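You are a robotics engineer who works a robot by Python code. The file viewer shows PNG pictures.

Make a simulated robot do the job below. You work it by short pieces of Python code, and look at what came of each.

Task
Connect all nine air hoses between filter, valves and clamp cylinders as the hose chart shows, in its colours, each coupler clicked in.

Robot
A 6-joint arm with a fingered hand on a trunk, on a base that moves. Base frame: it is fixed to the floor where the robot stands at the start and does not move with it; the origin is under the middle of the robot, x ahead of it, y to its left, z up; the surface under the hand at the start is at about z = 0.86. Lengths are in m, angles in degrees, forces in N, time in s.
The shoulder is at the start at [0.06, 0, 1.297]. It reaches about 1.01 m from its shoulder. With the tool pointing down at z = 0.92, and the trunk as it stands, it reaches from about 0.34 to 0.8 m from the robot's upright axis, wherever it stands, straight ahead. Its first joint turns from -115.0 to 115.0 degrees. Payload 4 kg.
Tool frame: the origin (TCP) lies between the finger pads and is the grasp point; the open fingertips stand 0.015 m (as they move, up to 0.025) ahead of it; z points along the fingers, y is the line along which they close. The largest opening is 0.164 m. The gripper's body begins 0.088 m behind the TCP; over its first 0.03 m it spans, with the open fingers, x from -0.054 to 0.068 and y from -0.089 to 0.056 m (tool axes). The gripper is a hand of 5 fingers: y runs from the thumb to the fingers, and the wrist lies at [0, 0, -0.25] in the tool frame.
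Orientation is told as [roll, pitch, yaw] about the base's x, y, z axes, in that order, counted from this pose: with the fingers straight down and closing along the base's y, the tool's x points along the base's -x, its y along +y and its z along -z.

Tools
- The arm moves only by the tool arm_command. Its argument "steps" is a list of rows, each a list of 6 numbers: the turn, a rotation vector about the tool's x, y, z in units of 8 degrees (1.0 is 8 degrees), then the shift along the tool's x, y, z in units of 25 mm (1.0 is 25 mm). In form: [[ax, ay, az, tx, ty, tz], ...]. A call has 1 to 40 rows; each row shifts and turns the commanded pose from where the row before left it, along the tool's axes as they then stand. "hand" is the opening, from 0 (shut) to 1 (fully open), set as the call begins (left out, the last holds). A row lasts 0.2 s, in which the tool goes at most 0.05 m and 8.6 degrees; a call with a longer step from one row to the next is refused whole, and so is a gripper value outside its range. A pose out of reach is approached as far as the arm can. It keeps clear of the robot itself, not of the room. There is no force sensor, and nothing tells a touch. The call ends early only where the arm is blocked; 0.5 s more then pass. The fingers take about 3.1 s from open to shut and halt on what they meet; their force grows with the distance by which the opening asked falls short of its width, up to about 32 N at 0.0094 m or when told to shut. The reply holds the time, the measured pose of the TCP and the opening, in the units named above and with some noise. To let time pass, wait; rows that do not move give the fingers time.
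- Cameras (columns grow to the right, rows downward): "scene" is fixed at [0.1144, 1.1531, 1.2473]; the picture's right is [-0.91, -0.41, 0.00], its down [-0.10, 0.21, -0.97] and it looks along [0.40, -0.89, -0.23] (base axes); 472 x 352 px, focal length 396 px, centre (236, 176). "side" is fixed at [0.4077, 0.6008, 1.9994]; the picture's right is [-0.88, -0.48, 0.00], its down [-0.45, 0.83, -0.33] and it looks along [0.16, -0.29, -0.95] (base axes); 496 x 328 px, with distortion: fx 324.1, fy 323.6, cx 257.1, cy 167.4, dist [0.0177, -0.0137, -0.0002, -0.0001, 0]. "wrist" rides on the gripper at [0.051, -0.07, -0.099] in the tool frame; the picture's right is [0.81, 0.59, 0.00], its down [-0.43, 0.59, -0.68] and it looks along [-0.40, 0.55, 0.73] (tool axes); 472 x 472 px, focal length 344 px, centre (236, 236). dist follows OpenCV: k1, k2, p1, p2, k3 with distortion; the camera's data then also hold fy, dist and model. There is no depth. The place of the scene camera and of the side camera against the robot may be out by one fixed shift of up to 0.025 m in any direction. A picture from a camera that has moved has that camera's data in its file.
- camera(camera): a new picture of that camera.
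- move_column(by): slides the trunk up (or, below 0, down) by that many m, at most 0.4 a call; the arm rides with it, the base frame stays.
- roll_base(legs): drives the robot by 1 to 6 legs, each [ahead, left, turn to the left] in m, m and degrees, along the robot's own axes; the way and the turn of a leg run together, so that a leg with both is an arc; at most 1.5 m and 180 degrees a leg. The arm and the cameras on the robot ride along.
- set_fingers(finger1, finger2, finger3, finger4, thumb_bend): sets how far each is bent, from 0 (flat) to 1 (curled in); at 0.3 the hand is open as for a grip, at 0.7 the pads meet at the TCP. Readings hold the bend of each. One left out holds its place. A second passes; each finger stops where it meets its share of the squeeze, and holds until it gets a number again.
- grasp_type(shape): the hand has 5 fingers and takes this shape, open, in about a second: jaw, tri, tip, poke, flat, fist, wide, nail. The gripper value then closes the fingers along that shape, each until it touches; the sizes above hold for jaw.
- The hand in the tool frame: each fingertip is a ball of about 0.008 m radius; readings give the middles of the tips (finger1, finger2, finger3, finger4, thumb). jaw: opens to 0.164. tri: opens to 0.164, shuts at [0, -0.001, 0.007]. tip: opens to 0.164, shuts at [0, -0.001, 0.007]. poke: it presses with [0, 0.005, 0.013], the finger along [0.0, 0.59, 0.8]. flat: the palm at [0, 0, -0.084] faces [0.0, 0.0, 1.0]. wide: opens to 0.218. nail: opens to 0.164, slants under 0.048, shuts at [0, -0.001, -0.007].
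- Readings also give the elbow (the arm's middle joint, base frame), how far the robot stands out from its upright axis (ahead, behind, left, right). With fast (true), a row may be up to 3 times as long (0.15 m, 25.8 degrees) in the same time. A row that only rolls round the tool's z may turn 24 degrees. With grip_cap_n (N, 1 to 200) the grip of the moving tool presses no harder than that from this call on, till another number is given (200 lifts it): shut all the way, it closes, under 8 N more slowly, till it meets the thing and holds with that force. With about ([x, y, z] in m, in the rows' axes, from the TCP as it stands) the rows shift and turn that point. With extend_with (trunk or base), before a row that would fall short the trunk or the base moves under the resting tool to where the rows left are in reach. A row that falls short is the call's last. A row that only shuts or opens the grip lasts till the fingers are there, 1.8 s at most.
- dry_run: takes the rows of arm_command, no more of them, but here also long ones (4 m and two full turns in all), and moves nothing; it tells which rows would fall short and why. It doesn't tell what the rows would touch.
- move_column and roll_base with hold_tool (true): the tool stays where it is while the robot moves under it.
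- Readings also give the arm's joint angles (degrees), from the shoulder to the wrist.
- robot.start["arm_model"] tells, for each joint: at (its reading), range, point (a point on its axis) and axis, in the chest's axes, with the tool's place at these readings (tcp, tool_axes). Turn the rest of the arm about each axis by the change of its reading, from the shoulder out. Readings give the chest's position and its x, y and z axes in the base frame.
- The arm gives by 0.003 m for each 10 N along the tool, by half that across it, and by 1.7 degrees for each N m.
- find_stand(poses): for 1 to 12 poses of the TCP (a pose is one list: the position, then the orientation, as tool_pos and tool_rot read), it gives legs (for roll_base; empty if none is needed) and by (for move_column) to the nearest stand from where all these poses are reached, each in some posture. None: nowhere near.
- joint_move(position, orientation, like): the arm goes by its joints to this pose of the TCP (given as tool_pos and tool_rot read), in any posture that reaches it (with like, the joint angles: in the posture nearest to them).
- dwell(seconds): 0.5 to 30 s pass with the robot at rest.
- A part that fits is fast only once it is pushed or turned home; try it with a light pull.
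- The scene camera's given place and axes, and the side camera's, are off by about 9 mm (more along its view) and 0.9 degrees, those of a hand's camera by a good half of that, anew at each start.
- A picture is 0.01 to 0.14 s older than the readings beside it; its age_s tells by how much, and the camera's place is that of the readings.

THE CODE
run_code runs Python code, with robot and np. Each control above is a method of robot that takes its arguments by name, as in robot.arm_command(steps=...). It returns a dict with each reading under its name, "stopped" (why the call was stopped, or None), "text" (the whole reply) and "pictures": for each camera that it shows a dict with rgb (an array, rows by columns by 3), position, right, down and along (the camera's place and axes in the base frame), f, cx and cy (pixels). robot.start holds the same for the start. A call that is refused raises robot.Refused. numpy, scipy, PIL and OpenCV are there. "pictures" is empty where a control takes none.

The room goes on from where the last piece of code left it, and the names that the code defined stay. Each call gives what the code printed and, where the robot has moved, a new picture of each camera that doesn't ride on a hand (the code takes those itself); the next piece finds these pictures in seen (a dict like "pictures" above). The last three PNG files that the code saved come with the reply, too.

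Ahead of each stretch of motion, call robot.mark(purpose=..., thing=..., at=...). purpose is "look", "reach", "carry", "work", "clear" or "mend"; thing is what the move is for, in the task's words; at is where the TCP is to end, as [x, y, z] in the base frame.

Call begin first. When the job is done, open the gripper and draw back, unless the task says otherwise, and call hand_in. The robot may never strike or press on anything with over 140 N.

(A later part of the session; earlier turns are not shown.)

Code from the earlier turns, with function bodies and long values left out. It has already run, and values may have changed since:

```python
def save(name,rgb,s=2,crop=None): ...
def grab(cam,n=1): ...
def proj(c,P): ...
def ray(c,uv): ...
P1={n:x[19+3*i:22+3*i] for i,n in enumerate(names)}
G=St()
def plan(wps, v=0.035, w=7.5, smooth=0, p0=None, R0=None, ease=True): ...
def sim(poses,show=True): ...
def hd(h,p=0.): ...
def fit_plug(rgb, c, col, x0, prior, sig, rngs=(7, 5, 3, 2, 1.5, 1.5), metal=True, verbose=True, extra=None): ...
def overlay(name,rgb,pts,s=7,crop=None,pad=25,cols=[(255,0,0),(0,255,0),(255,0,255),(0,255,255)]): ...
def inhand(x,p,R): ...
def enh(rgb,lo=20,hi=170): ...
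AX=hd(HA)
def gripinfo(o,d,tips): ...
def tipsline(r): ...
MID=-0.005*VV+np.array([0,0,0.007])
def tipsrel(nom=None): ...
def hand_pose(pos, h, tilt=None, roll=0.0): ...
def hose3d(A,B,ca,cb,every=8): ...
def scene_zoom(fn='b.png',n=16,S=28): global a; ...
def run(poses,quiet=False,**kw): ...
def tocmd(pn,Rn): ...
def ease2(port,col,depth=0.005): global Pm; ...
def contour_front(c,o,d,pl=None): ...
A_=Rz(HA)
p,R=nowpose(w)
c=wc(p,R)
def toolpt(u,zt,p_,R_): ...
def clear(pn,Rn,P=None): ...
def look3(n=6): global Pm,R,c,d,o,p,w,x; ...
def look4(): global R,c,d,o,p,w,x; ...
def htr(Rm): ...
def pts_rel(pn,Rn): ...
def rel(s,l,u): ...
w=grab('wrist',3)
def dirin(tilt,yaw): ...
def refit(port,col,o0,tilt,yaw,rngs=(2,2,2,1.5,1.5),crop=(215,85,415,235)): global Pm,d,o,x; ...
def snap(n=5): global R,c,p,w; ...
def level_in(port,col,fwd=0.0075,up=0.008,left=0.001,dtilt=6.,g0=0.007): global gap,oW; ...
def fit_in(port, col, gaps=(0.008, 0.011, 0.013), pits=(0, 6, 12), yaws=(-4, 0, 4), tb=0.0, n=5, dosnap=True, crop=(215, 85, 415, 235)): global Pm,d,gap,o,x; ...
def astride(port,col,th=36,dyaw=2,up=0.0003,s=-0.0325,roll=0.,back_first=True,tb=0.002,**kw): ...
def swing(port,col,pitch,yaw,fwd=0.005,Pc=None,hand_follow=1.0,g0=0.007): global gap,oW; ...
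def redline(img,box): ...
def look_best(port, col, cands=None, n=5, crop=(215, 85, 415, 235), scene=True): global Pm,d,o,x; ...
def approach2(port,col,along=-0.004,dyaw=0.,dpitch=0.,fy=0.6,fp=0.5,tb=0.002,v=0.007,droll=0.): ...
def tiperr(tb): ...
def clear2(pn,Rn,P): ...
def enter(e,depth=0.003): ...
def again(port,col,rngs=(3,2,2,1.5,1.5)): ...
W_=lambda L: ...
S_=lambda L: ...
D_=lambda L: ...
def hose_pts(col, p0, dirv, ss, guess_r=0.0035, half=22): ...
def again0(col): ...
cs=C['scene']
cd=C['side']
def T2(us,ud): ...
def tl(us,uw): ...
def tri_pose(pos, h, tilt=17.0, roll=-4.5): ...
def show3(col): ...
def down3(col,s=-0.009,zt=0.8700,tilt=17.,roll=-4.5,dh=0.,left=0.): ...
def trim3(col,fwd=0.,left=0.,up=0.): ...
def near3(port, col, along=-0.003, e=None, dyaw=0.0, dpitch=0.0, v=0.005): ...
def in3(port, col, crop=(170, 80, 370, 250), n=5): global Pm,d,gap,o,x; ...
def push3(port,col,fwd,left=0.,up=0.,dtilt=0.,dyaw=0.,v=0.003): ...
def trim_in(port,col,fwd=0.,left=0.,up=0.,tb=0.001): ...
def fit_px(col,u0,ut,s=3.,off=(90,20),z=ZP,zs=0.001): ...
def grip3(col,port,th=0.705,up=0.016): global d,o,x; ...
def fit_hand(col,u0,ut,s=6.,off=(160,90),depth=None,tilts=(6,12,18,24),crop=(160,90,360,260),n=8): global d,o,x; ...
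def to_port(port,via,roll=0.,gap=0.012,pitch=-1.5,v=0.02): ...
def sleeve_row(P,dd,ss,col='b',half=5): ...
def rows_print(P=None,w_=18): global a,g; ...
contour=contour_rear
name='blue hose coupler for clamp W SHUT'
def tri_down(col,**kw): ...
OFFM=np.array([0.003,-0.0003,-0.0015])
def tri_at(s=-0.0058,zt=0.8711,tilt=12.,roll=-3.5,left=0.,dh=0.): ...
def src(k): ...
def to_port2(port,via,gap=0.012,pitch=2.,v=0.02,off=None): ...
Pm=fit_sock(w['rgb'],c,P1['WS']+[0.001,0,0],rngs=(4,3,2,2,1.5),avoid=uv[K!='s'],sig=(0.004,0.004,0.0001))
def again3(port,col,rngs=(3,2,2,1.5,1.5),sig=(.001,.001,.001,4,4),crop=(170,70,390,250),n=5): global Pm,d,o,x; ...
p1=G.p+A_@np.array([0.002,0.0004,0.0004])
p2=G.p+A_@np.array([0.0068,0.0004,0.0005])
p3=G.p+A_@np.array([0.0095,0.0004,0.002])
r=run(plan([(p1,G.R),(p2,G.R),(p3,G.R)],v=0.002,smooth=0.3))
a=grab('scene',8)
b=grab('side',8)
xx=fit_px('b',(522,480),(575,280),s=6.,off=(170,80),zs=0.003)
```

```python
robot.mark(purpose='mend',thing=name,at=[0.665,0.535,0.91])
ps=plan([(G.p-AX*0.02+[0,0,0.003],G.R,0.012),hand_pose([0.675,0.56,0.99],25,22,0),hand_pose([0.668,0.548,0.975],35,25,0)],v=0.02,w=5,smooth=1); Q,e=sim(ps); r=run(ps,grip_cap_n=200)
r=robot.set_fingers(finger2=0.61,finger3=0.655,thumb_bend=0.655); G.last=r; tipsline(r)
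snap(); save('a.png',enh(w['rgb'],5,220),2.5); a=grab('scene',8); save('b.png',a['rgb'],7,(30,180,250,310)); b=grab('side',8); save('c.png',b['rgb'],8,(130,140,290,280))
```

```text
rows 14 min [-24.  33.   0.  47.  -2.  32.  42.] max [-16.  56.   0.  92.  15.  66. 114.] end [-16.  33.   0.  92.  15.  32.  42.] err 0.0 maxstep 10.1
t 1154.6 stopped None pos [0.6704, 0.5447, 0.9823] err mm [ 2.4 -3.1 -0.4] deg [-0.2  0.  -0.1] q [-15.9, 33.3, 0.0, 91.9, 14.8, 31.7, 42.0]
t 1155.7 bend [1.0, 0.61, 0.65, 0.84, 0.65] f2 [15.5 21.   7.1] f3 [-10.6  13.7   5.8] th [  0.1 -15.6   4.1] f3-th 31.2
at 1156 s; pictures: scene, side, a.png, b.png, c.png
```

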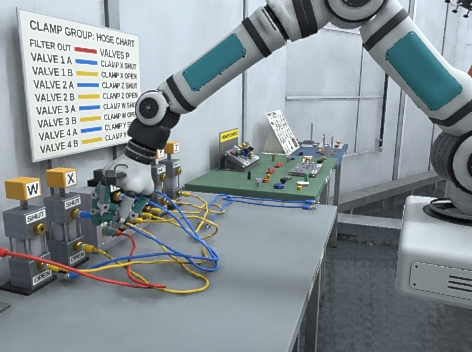

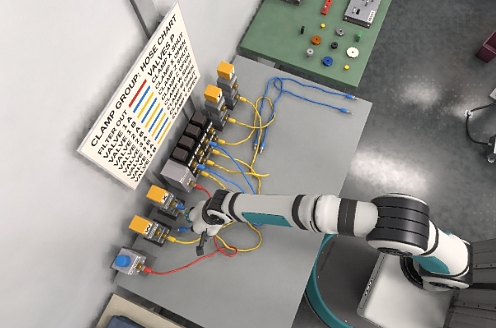

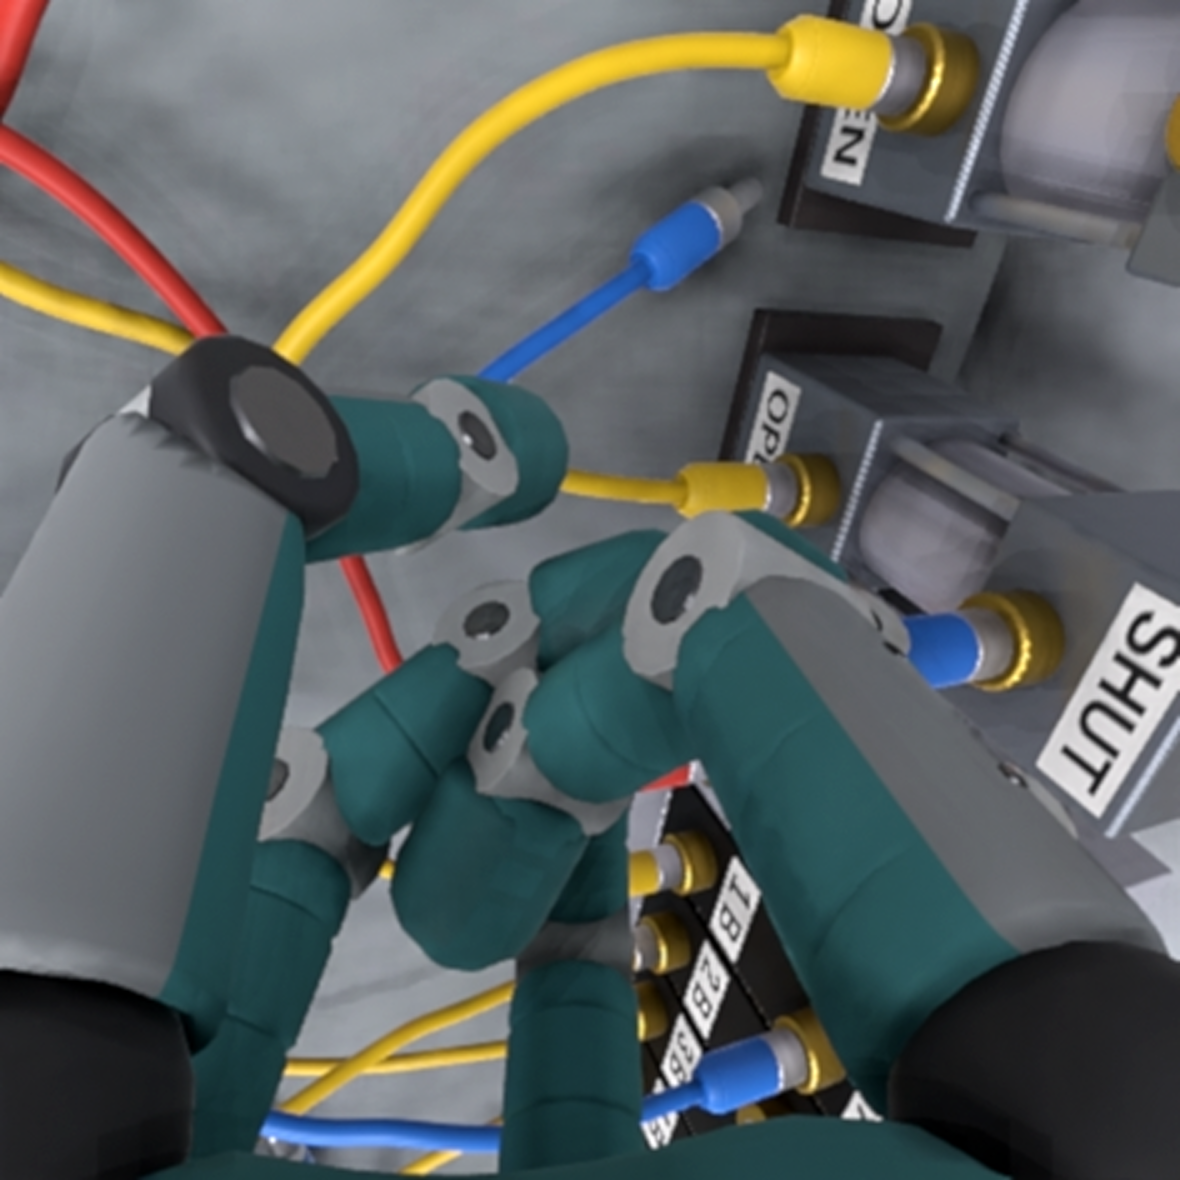

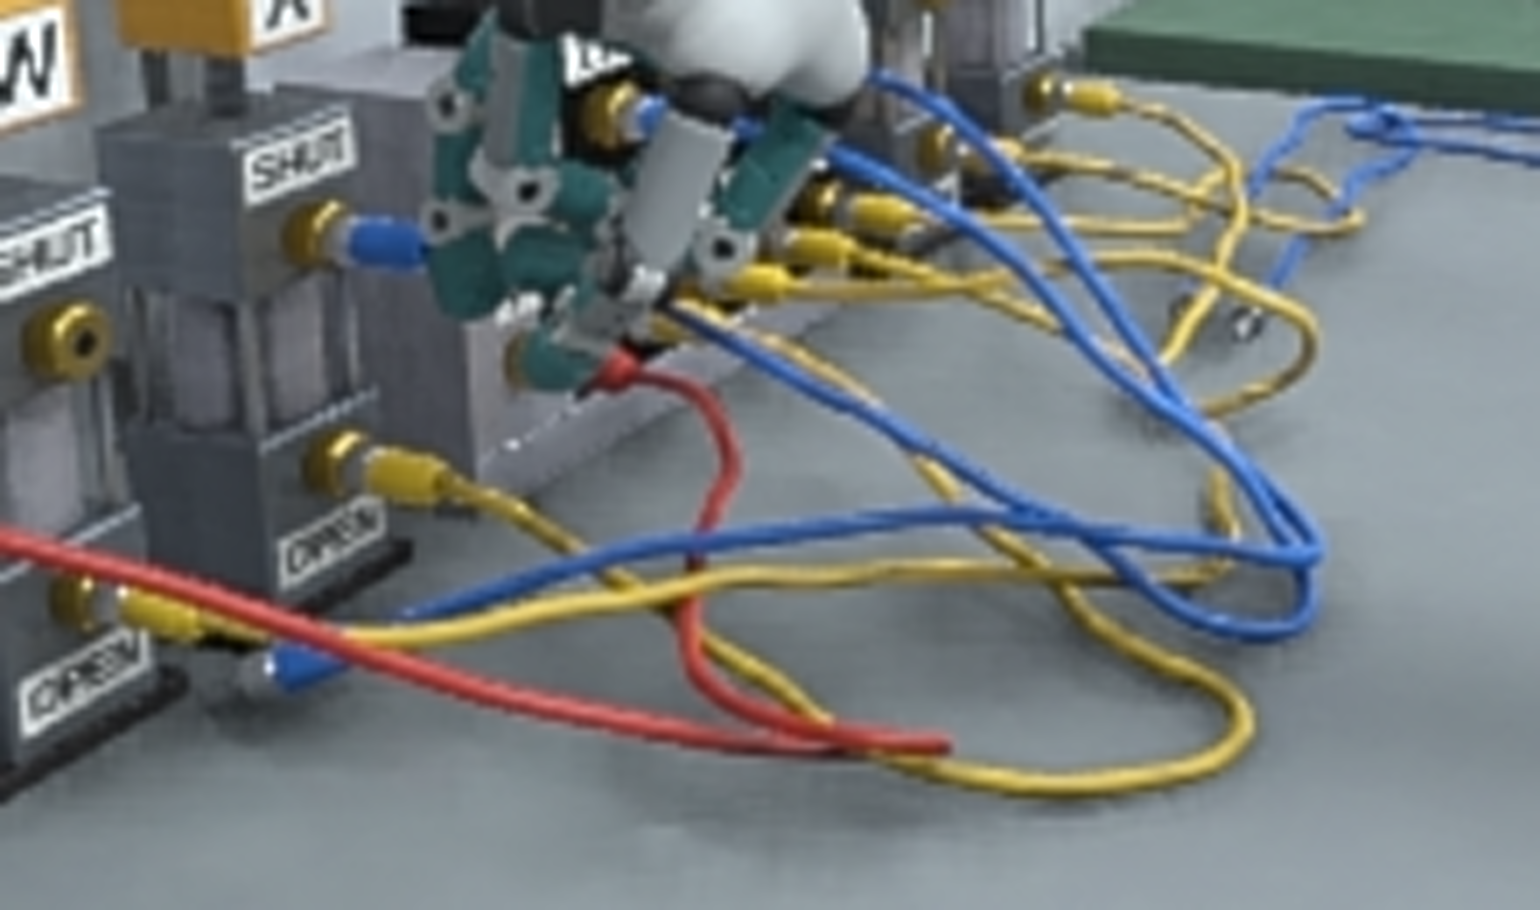

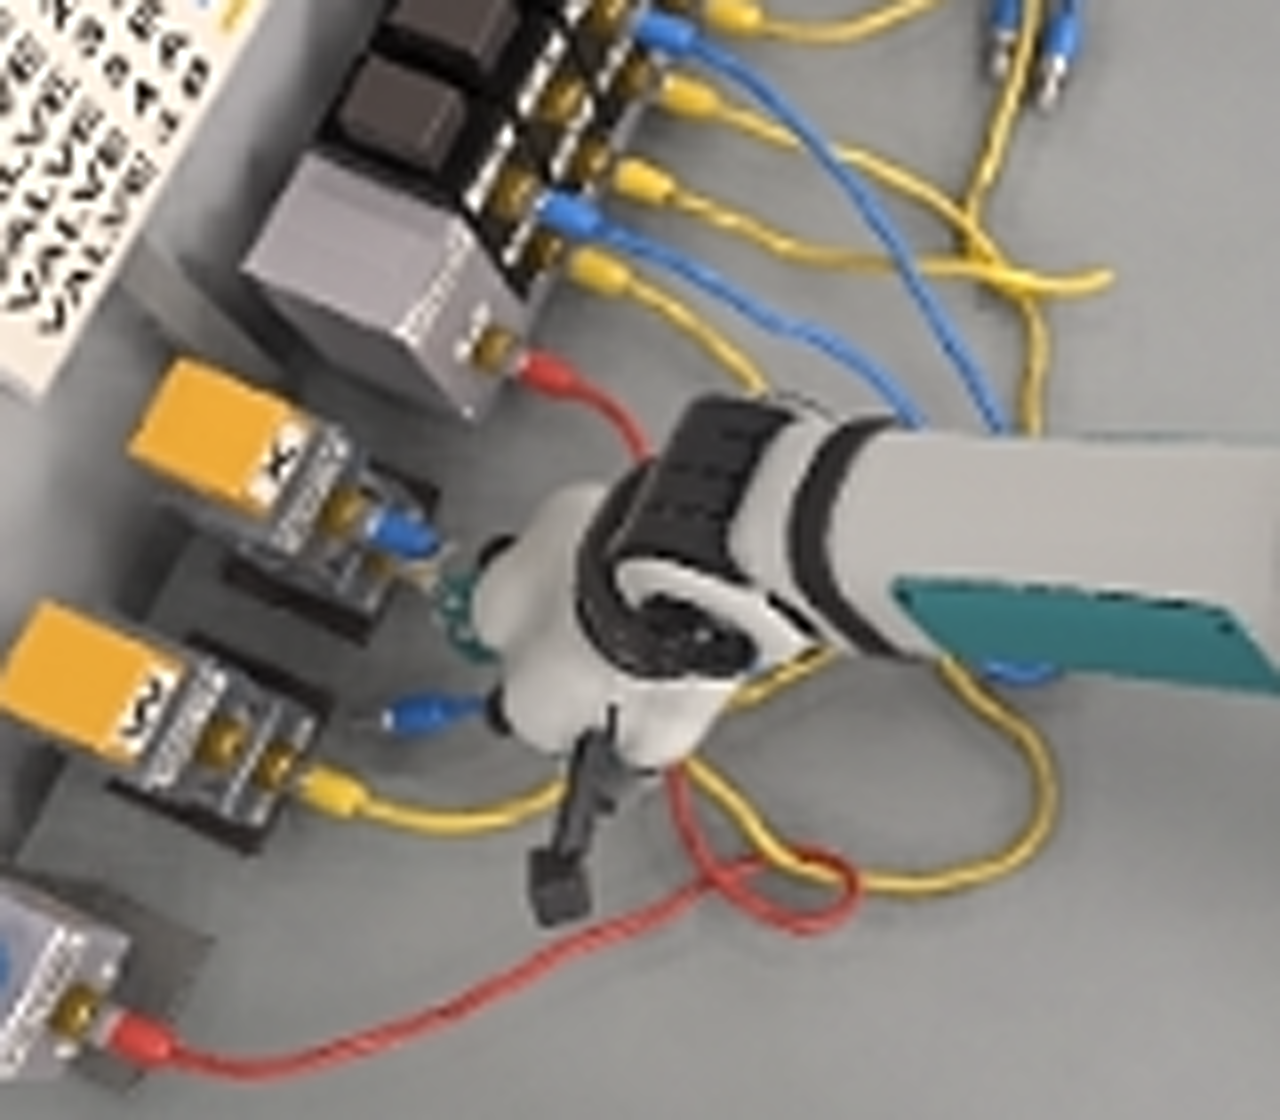

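```python
S_=lambda L:np.array(L,float)/7+[30,180]; W_=lambda L:np.array(L,float)/2.5; D_=lambda L:np.array(L,float)/8+[130,140]
xx=fit_px('b',(715,222),(757,185),s=2.5,off=(0,0),zs=0.003); print(xx)
h1=hose3d(W_([(645,268),(590,307),(540,340),(490,377)]),S_([(350,645),(420,615),(480,592),(540,570),(600,553),(660,543)]),c,cs,every=4); print('fallen',h1.round(3))
def onplane(cam,uv,P0,h):
    n=np.cross([0,0,1.],hd(h)); out=[]
    for u in uv: v=ray(cam,u); out.append(cam['t']+v*((P0-cam['t'])@n)/(v@n))
    return np.array(out)
tr=S_([(420,615),(540,570),(600,553),(660,543),(750,530),(850,520),(950,512),(1020,515),(1100,528),(1200,545),(1300,550)])
F_=onplane(cs,tr,xx[:3],40.); print(F_.round(3))
b0=None
xs=hose3d(S_([(430,243),(500,252),(580,272),(660,305),(750,355),(860,410),(960,470),(1050,520)]),D_([(435,550),(520,578),(600,602),(700,620),(850,632),(950,650)]),cs,cd,every=8); print('XS',xs.round(3))
yw=hose3d(W_([(780,50),(680,47),(580,72),(490,130),(420,210),(370,275),(290,350)]),S_([(200,622),(280,635),(370,643),(460,630),(560,607),(660,588),(750,575),(850,573)]),c,cs,every=10); print('WO',yw.round(3))
overlay('a.png',enh(w['rgb'],5,220),[proj(c,F_),proj(c,xs[:,:3])],s=2.5)
```

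```text
fit [0.7418 0.5818 0.8689] [52.1  0.2] {'s': (16, -0.41), 'f': (0, None), 'h': (2, 0.13), 'c': (9, 0.37), 'n': (8, -0.05), 'e': (6, -0.01), 't': (7, 0.05)} sd [0.94 0.11 1.45 0.71 1.12]
[ 0.74180845  0.58183285  0.8689278  52.11143658  0.2224405 ]
fallen [[0.727 0.574 0.879 0.001]
 [0.727 0.574 0.879 0.   ]
 [0.726 0.574 0.879 0.   ]
 [0.726 0.573 0.879 0.   ]
 [0.725 0.573 0.88  0.   ]
 [0.724 0.572 0.88  0.   ]
 [0.724 0.572 0.88  0.   ]
 [0.723 0.572 0.881 0.   ]
 [0.723 0.571 0.881 0.   ]
 [0.722 0.571 0.881 0.   ]
 [0.721 0.57  0.882 0.   ]
 [0.721 0.57  0.882 0.   ]
 [0.72  0.57  0.882 0.   ]
 [0.719 0.569 0.882 0.   ]
 [0.719 0.569 0.883 0.   ]
 [0.718 0.568 0.883 0.   ]
 [0.717 0.568 0.883 0.   ]
 [0.717 0.568 0.884 0.   ]
 [0.716 0.567 0.884 0.   ]
 [0.715 0.567 0.884 0.   ]
 [0.715 0.566 0.884 0.   ]
 [0.714 0.566 0.885 0.   ]
 [0.714 0.566 0.885 0.   ]
 [0.713 0.565 0.885 0.   ]
 [0.713 0.565 0.886 0.   ]
 [0.712 0.565 0.886 0.   ]
 [0.711 0.564 0.886 0.   ]
 [0.711 0.564 0.887 0.   ]
 [0.71  0.563 0.887 0.   ]
 [0.709 0.563 0.887 0.   ]
 [0.709 0.563 0.888 0.   ]
 [0.708 0.562 0.888 0.   ]
 [0.708 0.562 0.888 0.   ]
 [0.707 0.562 0.888 0.   ]
 [0.706 0.561 0.888 0.   ]
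 [0.706 0.561 0.889 0.   ]
 [0.705 0.561 0.889 0.   ]
 [0.705 0.56  0.889 0.   ]
 [0.704 0.56  0.89  0.   ]
 [0.703 0.56  0.89  0.   ]
 [0.703 0.559 0.89  0.   ]
 [0.702 0.559 0.89  0.   ]
 [0.702 0.558 0.891 0.   ]
 [0.701 0.558 0.891 0.   ]
 [0.7   0.558 0.891 0.   ]
 [0.7   0.557 0.891 0.   ]
 [0.7   0.557 0.891 0.   ]
 [0.699 0.557 0.892 0.   ]
 [0.698 0.556 0.892 0.   ]
 [0.698 0.556 0.892 0.   ]
 [0.697 0.556 0.893 0.   ]
 [0.697 0.555 0.893 0.   ]
 [0.696 0.555 0.893 0.   ]
 [0.696 0.555 0.893 0.   ]
 [0.695 0.554 0.893 0.   ]
 [0.694 0.554 0.894 0.   ]
 [0.694 0.554 0.894 0.   ]
 [0.694 0.553 0.894 0.   ]
 [0.693 0.553 0.894 0.   ]
 [0.692 0.552 0.895 0.   ]
 [0.692 0.552 0.895 0.   ]
 [0.691 0.552 0.895 0.   ]
 [0.691 0.551 0.895 0.   ]
 [0.69  0.551 0.895 0.   ]
 [0.69  0.551 0.896 0.   ]
 [0.689 0.55  0.896 0.   ]
 [0.689 0.55  0.896 0.   ]
 [0.688 0.55  0.896 0.   ]
 [0.688 0.549 0.896 0.   ]
 [0.687 0.549 0.897 0.   ]
 [0.687 0.548 0.897 0.   ]
 [0.686 0.548 0.897 0.   ]
 [0.686 0.548 0.897 0.   ]
 [0.685 0.547 0.897 0.   ]
 [0.685 0.547 0.898 0.   ]
 [0.684 0.547 0.898 0.   ]]
[[0.714 0.559 0.884]
 [0.688 0.537 0.895]
 [0.675 0.525 0.898]
 [0.661 0.514 0.9  ]
 [0.641 0.497 0.901]
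 [0.618 0.478 0.901]
 [0.595 0.458 0.901]
 [0.578 0.445 0.897]
 [0.559 0.429 0.89 ]
 [0.535 0.408 0.881]
 [0.51  0.387 0.876]]
XS [[0.734 0.523 0.986 0.002]
 [0.731 0.522 0.986 0.   ]
 [0.727 0.521 0.986 0.   ]
 [0.722 0.52  0.986 0.   ]
 [0.718 0.519 0.985 0.   ]
 [0.713 0.518 0.985 0.   ]
 [0.708 0.518 0.985 0.   ]
 [0.704 0.517 0.984 0.   ]
 [0.7   0.516 0.983 0.   ]
 [0.695 0.515 0.983 0.   ]
 [0.692 0.514 0.982 0.   ]
 [0.687 0.513 0.981 0.   ]
 [0.683 0.511 0.98  0.   ]
 [0.679 0.51  0.978 0.   ]
 [0.675 0.509 0.977 0.   ]
 [0.672 0.508 0.975 0.   ]
 [0.668 0.507 0.974 0.   ]
 [0.664 0.506 0.972 0.   ]
 [0.661 0.504 0.97  0.   ]
 [0.657 0.503 0.968 0.   ]
 [0.654 0.501 0.966 0.   ]
 [0.651 0.5   0.964 0.   ]
 [0.648 0.499 0.962 0.   ]
 [0.644 0.497 0.96  0.   ]
 [0.641 0.496 0.958 0.   ]
 [0.638 0.494 0.956 0.   ]
 [0.634 0.493 0.954 0.   ]
 [0.631 0.491 0.952 0.   ]
 [0.628 0.489 0.95  0.   ]
 [0.625 0.488 0.948 0.   ]
 [0.622 0.486 0.946 0.   ]
 [0.618 0.484 0.944 0.   ]
 [0.616 0.482 0.941 0.   ]
 [0.612 0.48  0.939 0.   ]
 [0.609 0.478 0.937 0.   ]
 [0.606 0.477 0.935 0.   ]
 [0.603 0.475 0.932 0.   ]
 [0.6   0.473 0.93  0.   ]
 [0.597 0.471 0.927 0.   ]
 [0.594 0.469 0.925 0.   ]
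 [0.591 0.468 0.922 0.   ]
 [0.588 0.466 0.92  0.   ]
 [0.585 0.464 0.917 0.   ]
 [0.581 0.462 0.915 0.   ]
 [0.578 0.461 0.913 0.   ]
 [0.575 0.459 0.911 0.   ]
 [0.572 0.458 0.909 0.   ]
 [0.568 0.456 0.906 0.   ]
 [0.565 0.455 0.904 0.   ]]
WO [[0.728 0.625 0.908 0.001]
 [0.727 0.625 0.908 0.   ]
 [0.726 0.624 0.908 0.   ]
 [0.724 0.624 0.908 0.   ]
 [0.723 0.624 0.908 0.   ]
 [0.721 0.623 0.908 0.   ]
 [0.72  0.623 0.908 0.   ]
 [0.719 0.623 0.907 0.   ]
 [0.717 0.622 0.907 0.   ]
 [0.716 0.622 0.907 0.   ]
 [0.714 0.622 0.907 0.   ]
 [0.713 0.622 0.907 0.   ]
 [0.712 0.621 0.907 0.   ]
 [0.71  0.621 0.907 0.   ]
 [0.709 0.621 0.907 0.   ]
 [0.708 0.62  0.907 0.   ]
 [0.706 0.62  0.907 0.   ]
 [0.705 0.619 0.907 0.   ]
 [0.704 0.619 0.906 0.   ]
 [0.703 0.618 0.906 0.   ]
 [0.702 0.618 0.906 0.   ]
 [0.701 0.617 0.906 0.   ]
 [0.699 0.616 0.906 0.   ]
 [0.698 0.616 0.906 0.   ]
 [0.697 0.615 0.906 0.   ]
 [0.696 0.615 0.905 0.   ]
 [0.695 0.614 0.905 0.   ]
 [0.694 0.614 0.905 0.   ]
 [0.693 0.613 0.905 0.   ]
 [0.691 0.613 0.905 0.   ]
 [0.69  0.612 0.905 0.   ]
 [0.689 0.611 0.905 0.   ]
 [0.688 0.611 0.905 0.   ]
 [0.687 0.61  0.904 0.   ]
 [0.686 0.609 0.904 0.   ]
 [0.685 0.609 0.904 0.   ]
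 [0.685 0.608 0.903 0.   ]
 [0.684 0.607 0.903 0.   ]
 [0.683 0.606 0.903 0.   ]
 [0.682 0.605 0.903 0.   ]
 [0.681 0.605 0.903 0.   ]
 [0.68  0.604 0.903 0.   ]
 [0.679 0.603 0.903 0.   ]
 [0.678 0.602 0.903 0.   ]
 [0.677 0.601 0.903 0.   ]
 [0.676 0.6   0.903 0.   ]
 [0.675 0.6   0.903 0.   ]
 [0.674 0.599 0.903 0.   ]
 [0.673 0.598 0.904 0.   ]
 [0.673 0.597 0.904 0.   ]
 [0.672 0.596 0.904 0.   ]
 [0.671 0.595 0.904 0.   ]
 [0.67  0.594 0.903 0.   ]
 [0.67  0.593 0.903 0.   ]
 [0.669 0.592 0.903 0.   ]
 [0.668 0.591 0.903 0.   ]
 [0.668 0.59  0.903 0.   ]
 [0.667 0.589 0.903 0.   ]
 [0.667 0.588 0.903 0.   ]
 [0.666 0.587 0.903 0.   ]
 [0.665 0.586 0.903 0.   ]
 [0.665 0.585 0.903 0.   ]
 [0.664 0.584 0.903 0.   ]
 [0.663 0.583 0.903 0.   ]
 [0.663 0.582 0.903 0.   ]
 [0.662 0.581 0.903 0.   ]
 [0.661 0.58  0.903 0.   ]
 [0.661 0.579 0.903 0.   ]
 [0.66  0.578 0.903 0.   ]
 [0.659 0.577 0.903 0.   ]
 [0.659 0.576 0.903 0.   ]
 [0.658 0.575 0.903 0.   ]
 [0.657 0.574 0.903 0.   ]
 [0.657 0.573 0.903 0.   ]
 [0.656 0.572 0.903 0.   ]
 [0.656 0.571 0.903 0.   ]
 [0.655 0.57  0.903 0.   ]
 [0.654 0.568 0.903 0.   ]
 [0.654 0.567 0.903 0.   ]
 [0.653 0.566 0.903 0.   ]
 [0.653 0.565 0.903 0.   ]
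 [0.652 0.564 0.903 0.   ]
 [0.651 0.563 0.903 0.   ]
 [0.65  0.562 0.903 0.   ]
 [0.649 0.561 0.903 0.   ]
 [0.649 0.56  0.903 0.   ]
 [0.648 0.559 0.903 0.   ]
 [0.647 0.558 0.903 0.   ]
 [0.646 0.557 0.903 0.   ]
 [0.645 0.556 0.903 0.   ]
 [0.645 0.555 0.903 0.   ]
 [0.644 0.554 0.903 0.   ]
 [0.643 0.554 0.903 0.   ]
 [0.642 0.552 0.903 0.   ]
 [0.641 0.551 0.903 0.   ]
 [0.641 0.551 0.903 0.   ]
 [0.64  0.549 0.903 0.   ]
 [0.639 0.548 0.903 0.   ]]
a.png crop (0, 105, 364, 384) s 2.5
at 1156 s; pictures: a.png
```

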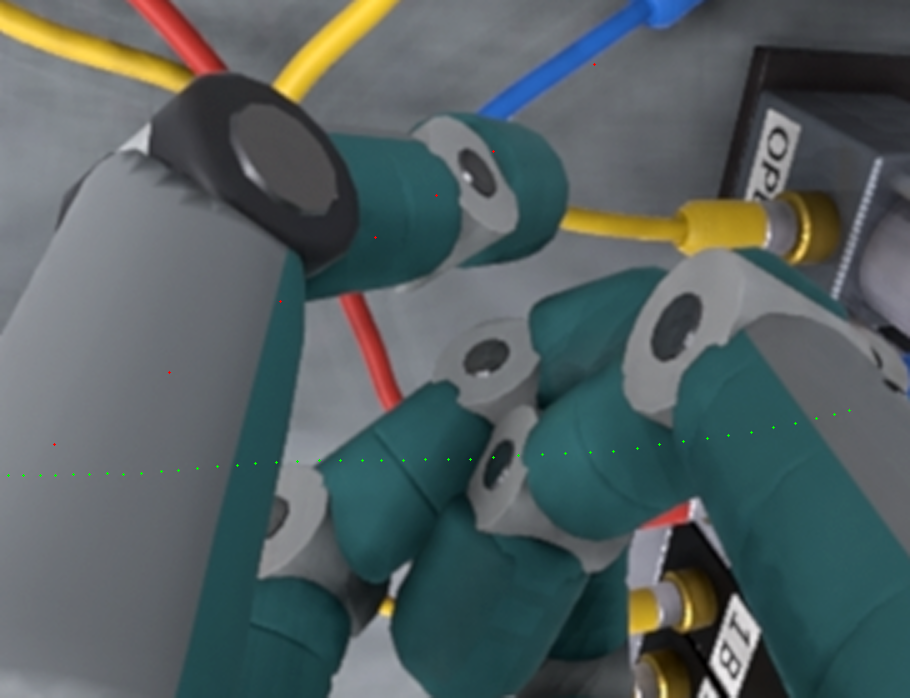

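```python
def seg(pts,n=8):
    pts=np.array(pts,float); return np.vstack([np.linspace(pts[i],pts[i+1],n) for i in range(len(pts)-1)])
HANDP={'f3':(seg([(-10,13,7),(-21,29,-11),(-33,45,-39),(-27,38,-89)])*1e-3,0.0095),
 'f2':(seg([(15,21,7),(26,36,-12),(36,50,-40),(27,38,-89)])*1e-3,0.0095),
 'th':(seg([(0,-16,6),(0,-33,-8),(0,-48,-30),(0,-46,-89)])*1e-3,0.0105),
 'f1':(seg([(10,-3,-35),(42,-14,-40),(42,-14,-88)])*1e-3,0.0095),
 'f4':(seg([(12,3,-15),(-15,-5,-22),(-42,-14,-40),(-42,-14,-88)])*1e-3,0.0095),
 'palm':(np.array([(0.036*np.cos(t),0.036*np.sin(t),z_) for t in np.arange(0,6.28,0.5) for z_ in (-0.105,-0.125)]),0.022),
 'cam':(seg([(40,-55,-135),(57,-79,-110)])*1e-3,0.016)}
def plugline(port): return seg([P1[port]+AX*0.012,P1[port]-AX*0.032],10)
red2=hose3d(S_([(0,540),(150,578),(300,630),(450,680),(600,720),(750,743)]),D_([(175,1052),(270,1070),(400,1030),(500,985),(600,935),(700,885)]),cs,cd,every=25)[:,:3]
OBS={'XS':(xs[:,:3],0.003),'XSp':(plugline('XS'),0.008),'XOp':(plugline('XO'),0.008),'WOp':(plugline('WO'),0.008),'WSs':(seg([P1['WS']+AX*0.012,P1['WS']]),0.01),'WO':(yw[::3,:3],0.003),
 'XO':(seg([P1['XO']-AX*0.032,(0.69,0.525,0.895),(0.65,0.53,0.878)]),0.003),'red2':(seg(red2,3),0.003),
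 'face':(np.array([P1['XS']+A_@np.array([0.013,l,0])+[0,0,z_] for l in np.arange(-0.03,0.135,0.008) for z_ in np.arange(-0.1,0.09,0.01)]),0.0)}
def clr(pn,Rn,obs=None):
    out={}
    for on,(P_,r2) in (obs or OBS).items():
        best=(9,None)
        for hn,(H_,r1) in HANDP.items():
            D=np.linalg.norm((H_@Rn.T+pn)[:,None]-P_[None],axis=2).min()-r1-r2
            if D<best[0]: best=(D,hn)
        out[on]=(round(best[0]*1e3),best[1])
    return out
print('now',clr(p,R))
M=np.array([0.708,0.562,0.888])
for h_ in (20,32,44):
  for t_ in (8,16,24):
    for rl in (-10,-20,-28):
        o_=clr(*hand_pose(M,h_,t_,rl)); print(h_,t_,rl,{k:v for k,v in o_.items() if v[0]<6})
```

```text
now {'XS': (-5, 'f3'), 'XSp': (23, 'f2'), 'XOp': (70, 'f2'), 'WOp': (96, 'f2'), 'WSs': (84, 'f2'), 'WO': (59, 'th'), 'XO': (66, 'f3'), 'red2': (86, 'th'), 'face': (59, 'f2')}
20 8 -10 {'XS': (-2, 'f3'), 'WO': (-8, 'th'), 'XO': (-3, 'f3')}
20 8 -20 {'WOp': (5, 'f1'), 'WO': (-11, 'th'), 'XO': (3, 'f3'), 'red2': (0, 'cam')}
20 8 -28 {'WOp': (-2, 'f1'), 'WO': (-4, 'th'), 'red2': (-6, 'cam')}
20 16 -10 {'XS': (-3, 'f3'), 'WO': (-10, 'th'), 'XO': (-4, 'f3')}
20 16 -20 {'WO': (-9, 'th'), 'XO': (2, 'f3'), 'red2': (-5, 'cam')}
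20 16 -28 {'WOp': (5, 'f1'), 'WO': (-2, 'th'), 'red2': (-15, 'cam')}
20 24 -10 {'XS': (-4, 'f3'), 'WO': (-12, 'th'), 'XO': (-4, 'f3')}
20 24 -20 {'WO': (-6, 'th'), 'XO': (1, 'f3'), 'red2': (-3, 'cam')}
20 24 -28 {'WO': (-3, 'f4'), 'XO': (5, 'f3'), 'red2': (-12, 'cam')}
32 8 -10 {'XS': (-5, 'f3'), 'WO': (-8, 'th'), 'XO': (-3, 'f3')}
32 8 -20 {'WO': (-11, 'th'), 'XO': (3, 'f3'), 'red2': (-5, 'cam')}
32 8 -28 {'WOp': (5, 'f1'), 'WO': (-4, 'th'), 'red2': (-16, 'cam')}
32 16 -10 {'XS': (-7, 'f3'), 'WO': (-10, 'th'), 'XO': (-5, 'f3')}
32 16 -20 {'XS': (4, 'f3'), 'WO': (-9, 'th'), 'XO': (1, 'f3'), 'red2': (3, 'cam')}
32 16 -28 {'WO': (-2, 'th'), 'XO': (5, 'f3'), 'red2': (-6, 'cam')}
32 24 -10 {'XS': (-10, 'f3'), 'WO': (-11, 'th'), 'XO': (-6, 'f3')}
32 24 -20 {'XS': (0, 'f3'), 'WO': (-6, 'th'), 'XO': (-1, 'f3')}
32 24 -28 {'WO': (0, 'th'), 'XO': (4, 'f3'), 'red2': (3, 'cam')}
44 8 -10 {'XS': (-5, 'f3'), 'XOp': (0, 'f3'), 'WO': (-8, 'th'), 'XO': (-2, 'f3')}
44 8 -20 {'XS': (5, 'f3'), 'WO': (-11, 'th'), 'XO': (4, 'f3')}
44 8 -28 {'WO': (-4, 'th'), 'red2': (1, 'cam')}
44 16 -10 {'XS': (-11, 'f3'), 'XOp': (1, 'f3'), 'WO': (-10, 'th'), 'XO': (-4, 'f3')}
44 16 -20 {'XS': (0, 'f3'), 'WO': (-9, 'th'), 'XO': (1, 'f3')}
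44 16 -28 {'WO': (-2, 'th')}
44 24 -10 {'XS': (-14, 'palm'), 'XOp': (2, 'f3'), 'WO': (-12, 'th'), 'XO': (-6, 'f3')}
44 24 -20 {'XS': (-5, 'f3'), 'XOp': (5, 'f3'), 'WO': (-7, 'th'), 'XO': (-1, 'f3')}
44 24 -28 {'XS': (3, 'f3'), 'WO': (0, 'th'), 'XO': (3, 'f3')}
at 1156 s; pictures: none, as the robot has not moved
```

```python
x0=np.array([0.7445,0.585,0.8725,33,-19.]); x=fit_plug(w['rgb'],c,'b',x0,x0,np.array([.004,.004,.002,8,4]),rngs=(4,3,2,2,1.5)); dd=hd(*x[3:]); print(x[:3]-0.043*dd)
M=x[:3]-0.043*dd; pg,Rg=hand_pose(M,32,14,-20); axz=-Rg[:,2]
for k in (0.06,0.04,0.025,0): print(k,{a_:v for a_,v in clr(pg+axz*k,Rg).items() if v[0]<6})
ps=plan([(pg+axz*0.06-OFFM,Rg),(pg+axz*0.026-OFFM,Rg,0.012)],v=0.018,w=5,smooth=1); sim(ps)
print([min(v[0] for v in clr(*a_).values()) for a_ in ps])
```

```text
fit [0.7421 0.5861 0.8754] [ 35.6 -18. ] {'s': (28, -0.2), 'f': (15, 0.02), 'h': (8, -0.02), 'c': (14, -0.03), 'n': (15, 0.25), 'e': (10, 0.13), 't': (2, -0.67)} sd [0.57 0.06 0.87 0.36 0.68]
[0.70883579 0.56232273 0.88870668]
0.06 {}
0.04 {'XS': (-2, 'f3')}
0.025 {'XS': (0, 'f3'), 'WO': (-3, 'th')}
0 {'XS': (5, 'f3'), 'WO': (-10, 'th'), 'XO': (2, 'f3'), 'red2': (1, 'cam')}
rows 9 min [-27.  34.   0.  77. -27.  32.  47.] max [-17.  47.   0.  91.  10.  43.  82.] end [-26.  47.   0.  77. -27.  42.  82.] err 0.0 maxstep 10.3
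[-3, -2, 0, 3, 8, 7, 1, -1, -1]
at 1156 s; pictures: none, as the robot has not moved
```

```python
robot.mark(purpose='mend',thing=name,at=[float(v) for v in pg])
r=run(ps); tipsline(r)
snap(); x0=x.copy(); x=fit_plug(w['rgb'],c,'b',x0,x0,np.array([.004,.004,.002,6,4]),rngs=(5,4,3,2,1.5)); o,d=inhand(x,p,R); print(tipsrel().round(1).tolist(),((p-G.p)*1e3).round(1))
overlay('a.png',enh(w['rgb'],5,200),[contour(c,x[:3],hd(*x[3:]))[0]],s=3,crop=(60,20,420,320)); a=grab('scene',8); save('b.png',a['rgb'],9,(10,180,170,300))
```

```text
t 1158.0 stopped None pos [0.6991, 0.5676, 0.9195] err mm [ 3.3 -1.8 -1.6] deg [ 0.  -0.4 -0.2] q [-25.7, 47.2, 0.0, 77.7, -27.7, 41.2, 82.4]
t 1158.0 bend [1.0, 0.61, 0.65, 0.84, 0.65] f2 [16.4 22.5  7.1] f3 [-11.2  14.2   5.6] th [ -0.4 -19.    6.8] f3-th 34.9
fit [0.7431 0.5877 0.874 ] [ 36.5 -19.7] {'s': (28, -0.04), 'f': (15, 0.06), 'h': (8, 0.25), 'c': (14, -0.22), 'n': (15, 0.02), 'e': (10, 0.14), 't': (2, 0.1)} sd [0.31 0.21 0.34 0.59 0.48]
[[-40.3, -7.1, 38.5], [-65.3, -7.2, 24.0], [-58.0, 25.0, 12.8]] [ 3.1 -1.1 -1.7]
a.png crop (60, 20, 420, 320) s 3
at 1158 s; pictures: scene, side, a.png, b.png
```

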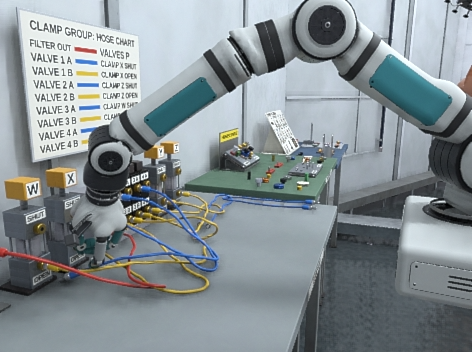

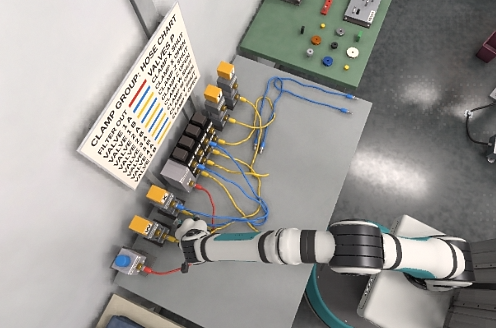

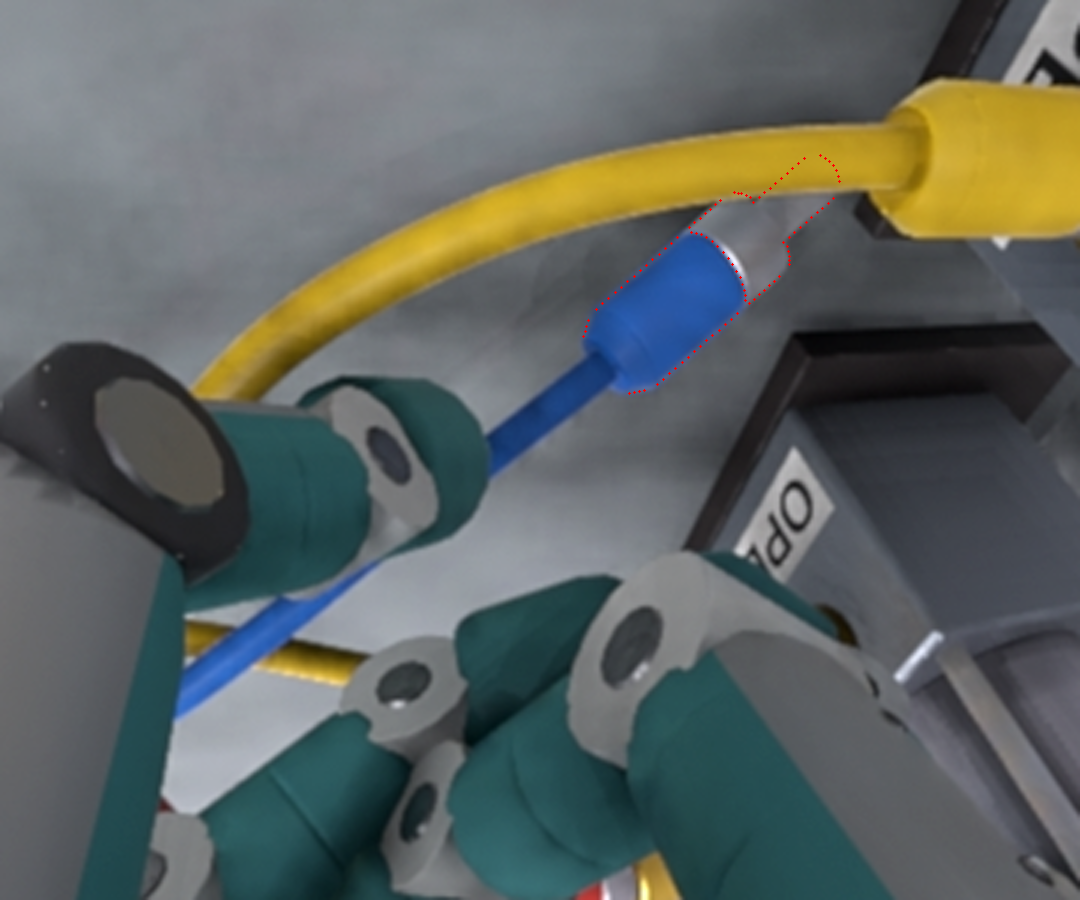

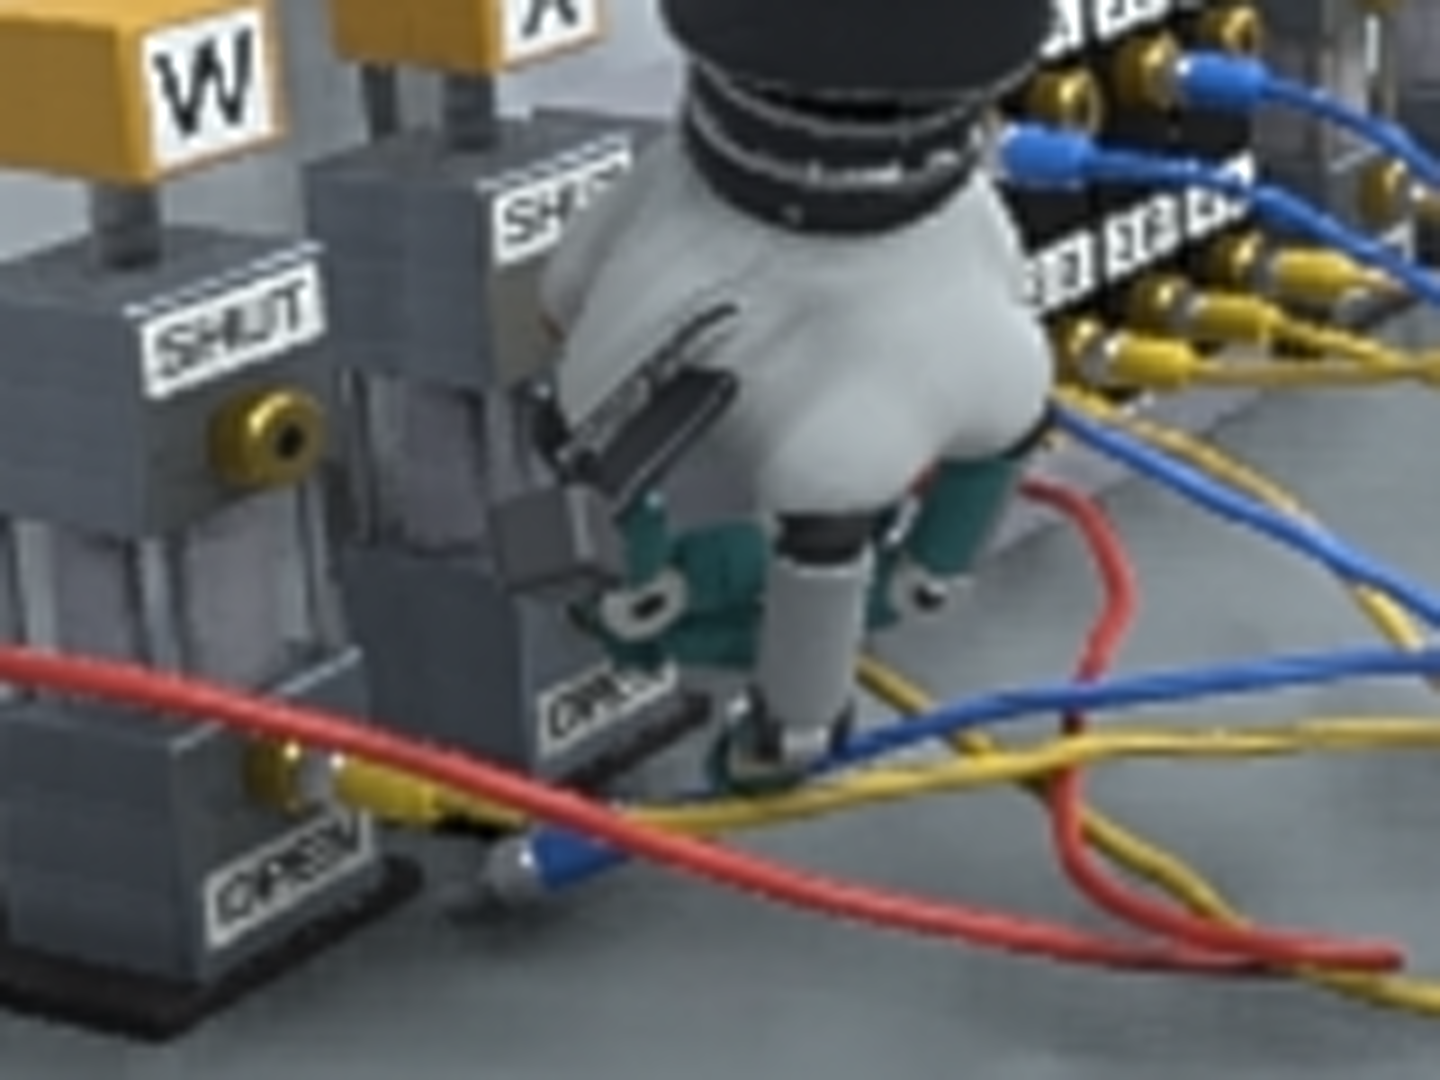

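```python
dd=hd(*x[3:]); M=x[:3]-0.0435*dd; pg,Rg=hand_pose(M,33,14,-20); pg=pg+Rg[:,2]*0.001
r=run(plan([(pg-(p-G.p)*0.5-OFFM*0.5,Rg,0.007)],w=4,smooth=0.7)); tipsline(r)
snap(); x0=x.copy(); x=fit_plug(w['rgb'],c,'b',x0,x0,np.array([.004,.004,.002,6,4]),rngs=(5,4,3,2,1.5)); o,d=inhand(x,p,R); print(tipsrel().round(1).tolist(),((p-G.p)*1e3).round(1)); gripinfo(o,d,G.last['fingertips'])
dd=hd(*x[3:]); overlay('a.png',enh(w['rgb'],5,200),[contour(c,x[:3],dd)[0],proj(c,np.array([x[:3]-s_*dd for s_ in np.arange(0.024,0.08,0.005)]))],s=4,crop=(120,40,400,290))
```

```text
t 1159.2 stopped None pos [0.7101, 0.5653, 0.8948] err mm [ 2.8 -1.4 -1.6] deg [-0.1 -0.1 -0.3] q [-25.0, 50.8, 0.0, 75.1, -27.6, 40.0, 81.1]
t 1159.2 bend [1.0, 0.61, 0.65, 0.84, 0.65] f2 [16.4 22.5  7.1] f3 [-11.2  14.    6.3] th [ -0.4 -17.4   7. ] f3-th 33.2
fit [0.7454 0.5899 0.8708] [ 37.7 -12.5] {'s': (24, -0.08), 'f': (9, 0.05), 'h': (8, 0.35), 'c': (10, -0.1), 'n': (7, -0.05), 'e': (7, 0.13), 't': (7, -0.47)} sd [0.28 0.19 0.27 0.43 0.35]
[[-25.8, -15.1, 23.2], [-52.2, -15.2, 11.5], [-46.3, 15.7, 0.6]] [ 3.  -0.5 -1.6]
f2 s -25.8 left -21.8 up 17.2 (27.7); f3 s -52.2 left -18.1 up 6.0 (19.0); th s -46.3 left 14.6 up 5.6 (15.7); 
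a.png crop (120, 40, 400, 290) s 4
at 1160 s; pictures: scene, side, a.png
```

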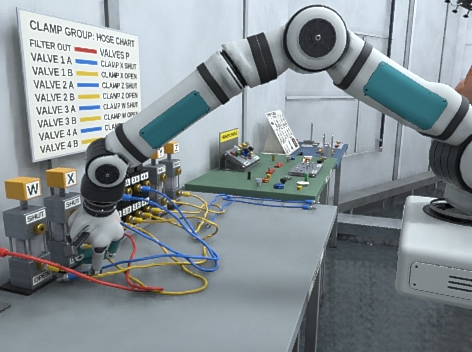

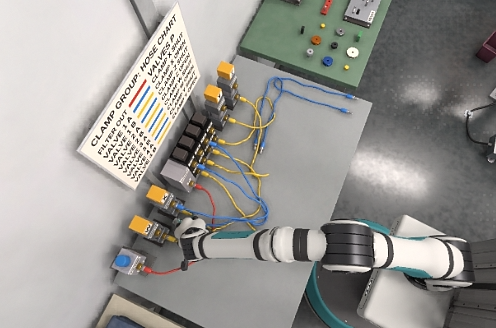

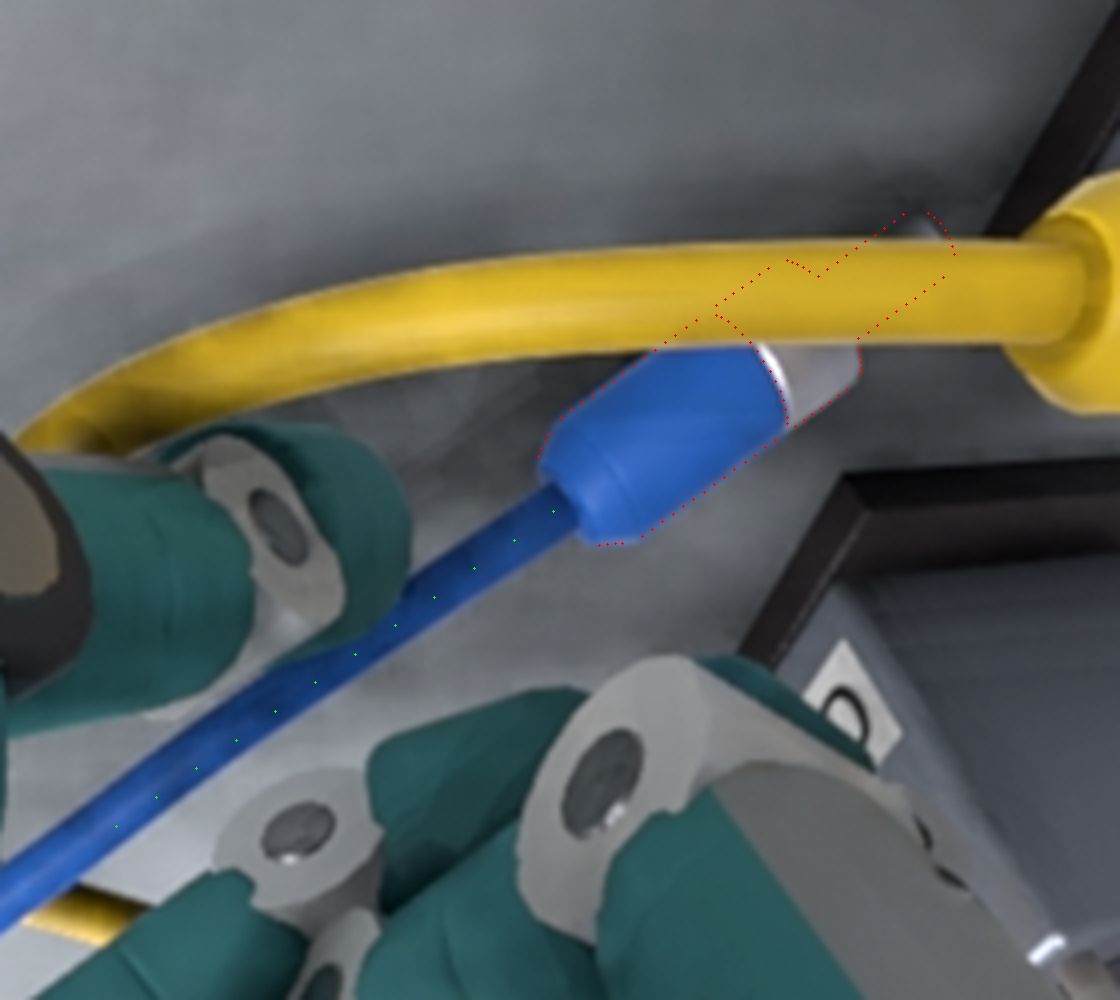

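```python
dd=hd(*x[3:]); T=np.array(G.last['fingertips'])@R.T+p; Mn=p+R@MID; tgt=x[:3]-0.0435*dd+R[:,2]*0.0012; print((tgt-Mn)*1e3)
r=run(plan([(G.p+(tgt-Mn),G.R,0.004)],smooth=0.4)); tipsline(r)
def relook(col='b',sig=(.003,.003,.002,6,5),rngs=(5,4,3,2,1.5),crop=(120,40,400,290)):
    global x,o,d
    snap(); x0=x.copy(); x=fit_plug(w['rgb'],c,col,x0,x0,np.array(sig),rngs=rngs); o,d=inhand(x,p,R); print(tipsrel().round(1).tolist(),((p-G.p)*1e3).round(1)); gripinfo(o,d,G.last['fingertips'])
    dd=hd(*x[3:]); overlay('a.png',enh(w['rgb'],5,200),[contour(c,x[:3],dd)[0],proj(c,np.array([x[:3]-s_*dd for s_ in np.arange(0.024,0.08,0.005)]))],s=4,crop=crop)
relook(); print((np.array(G.last['fingertips'])@R.T+p)[[2,4],2])
```

```text
[ 1.77048178  0.30265608 -8.51295544]
t 1160.6 stopped None pos [0.7116, 0.5664, 0.8884] err mm [ 2.5 -0.6  0.5] deg [-0.3 -0.3 -0.4] q [-25.1, 51.8, 0.0, 74.4, -28.1, 39.8, 81.7]
t 1160.6 bend [1.0, 0.61, 0.65, 0.84, 0.65] f2 [16.4 22.5  7.1] f3 [-11.8  14.8   6.9] th [ -0.4 -17.4   7. ] f3-th 34.2
fit [0.7478 0.5897 0.8711] [ 37.5 -12.3] {'s': (21, -0.17), 'f': (7, 0.12), 'h': (8, 0.35), 'c': (9, -0.19), 'n': (13, -0.15), 'e': (7, 0.67), 't': (7, 0.01)} sd [0.29 0.2  0.26 0.4  0.28]
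[[-25.0, -13.7, 17.4], [-51.6, -14.9, 5.4], [-45.5, 17.0, -5.3]] [ 2.3 -0.2  1.1]
f2 s -25.0 left -18.6 up 12.0 (22.1); f3 s -51.6 left -15.8 up 0.2 (15.8); th s -45.5 left 17.8 up 0.5 (17.8); 
a.png crop (120, 40, 400, 290) s 4
[0.88736772 0.87566301]
at 1161 s; pictures: scene, side, a.png
```

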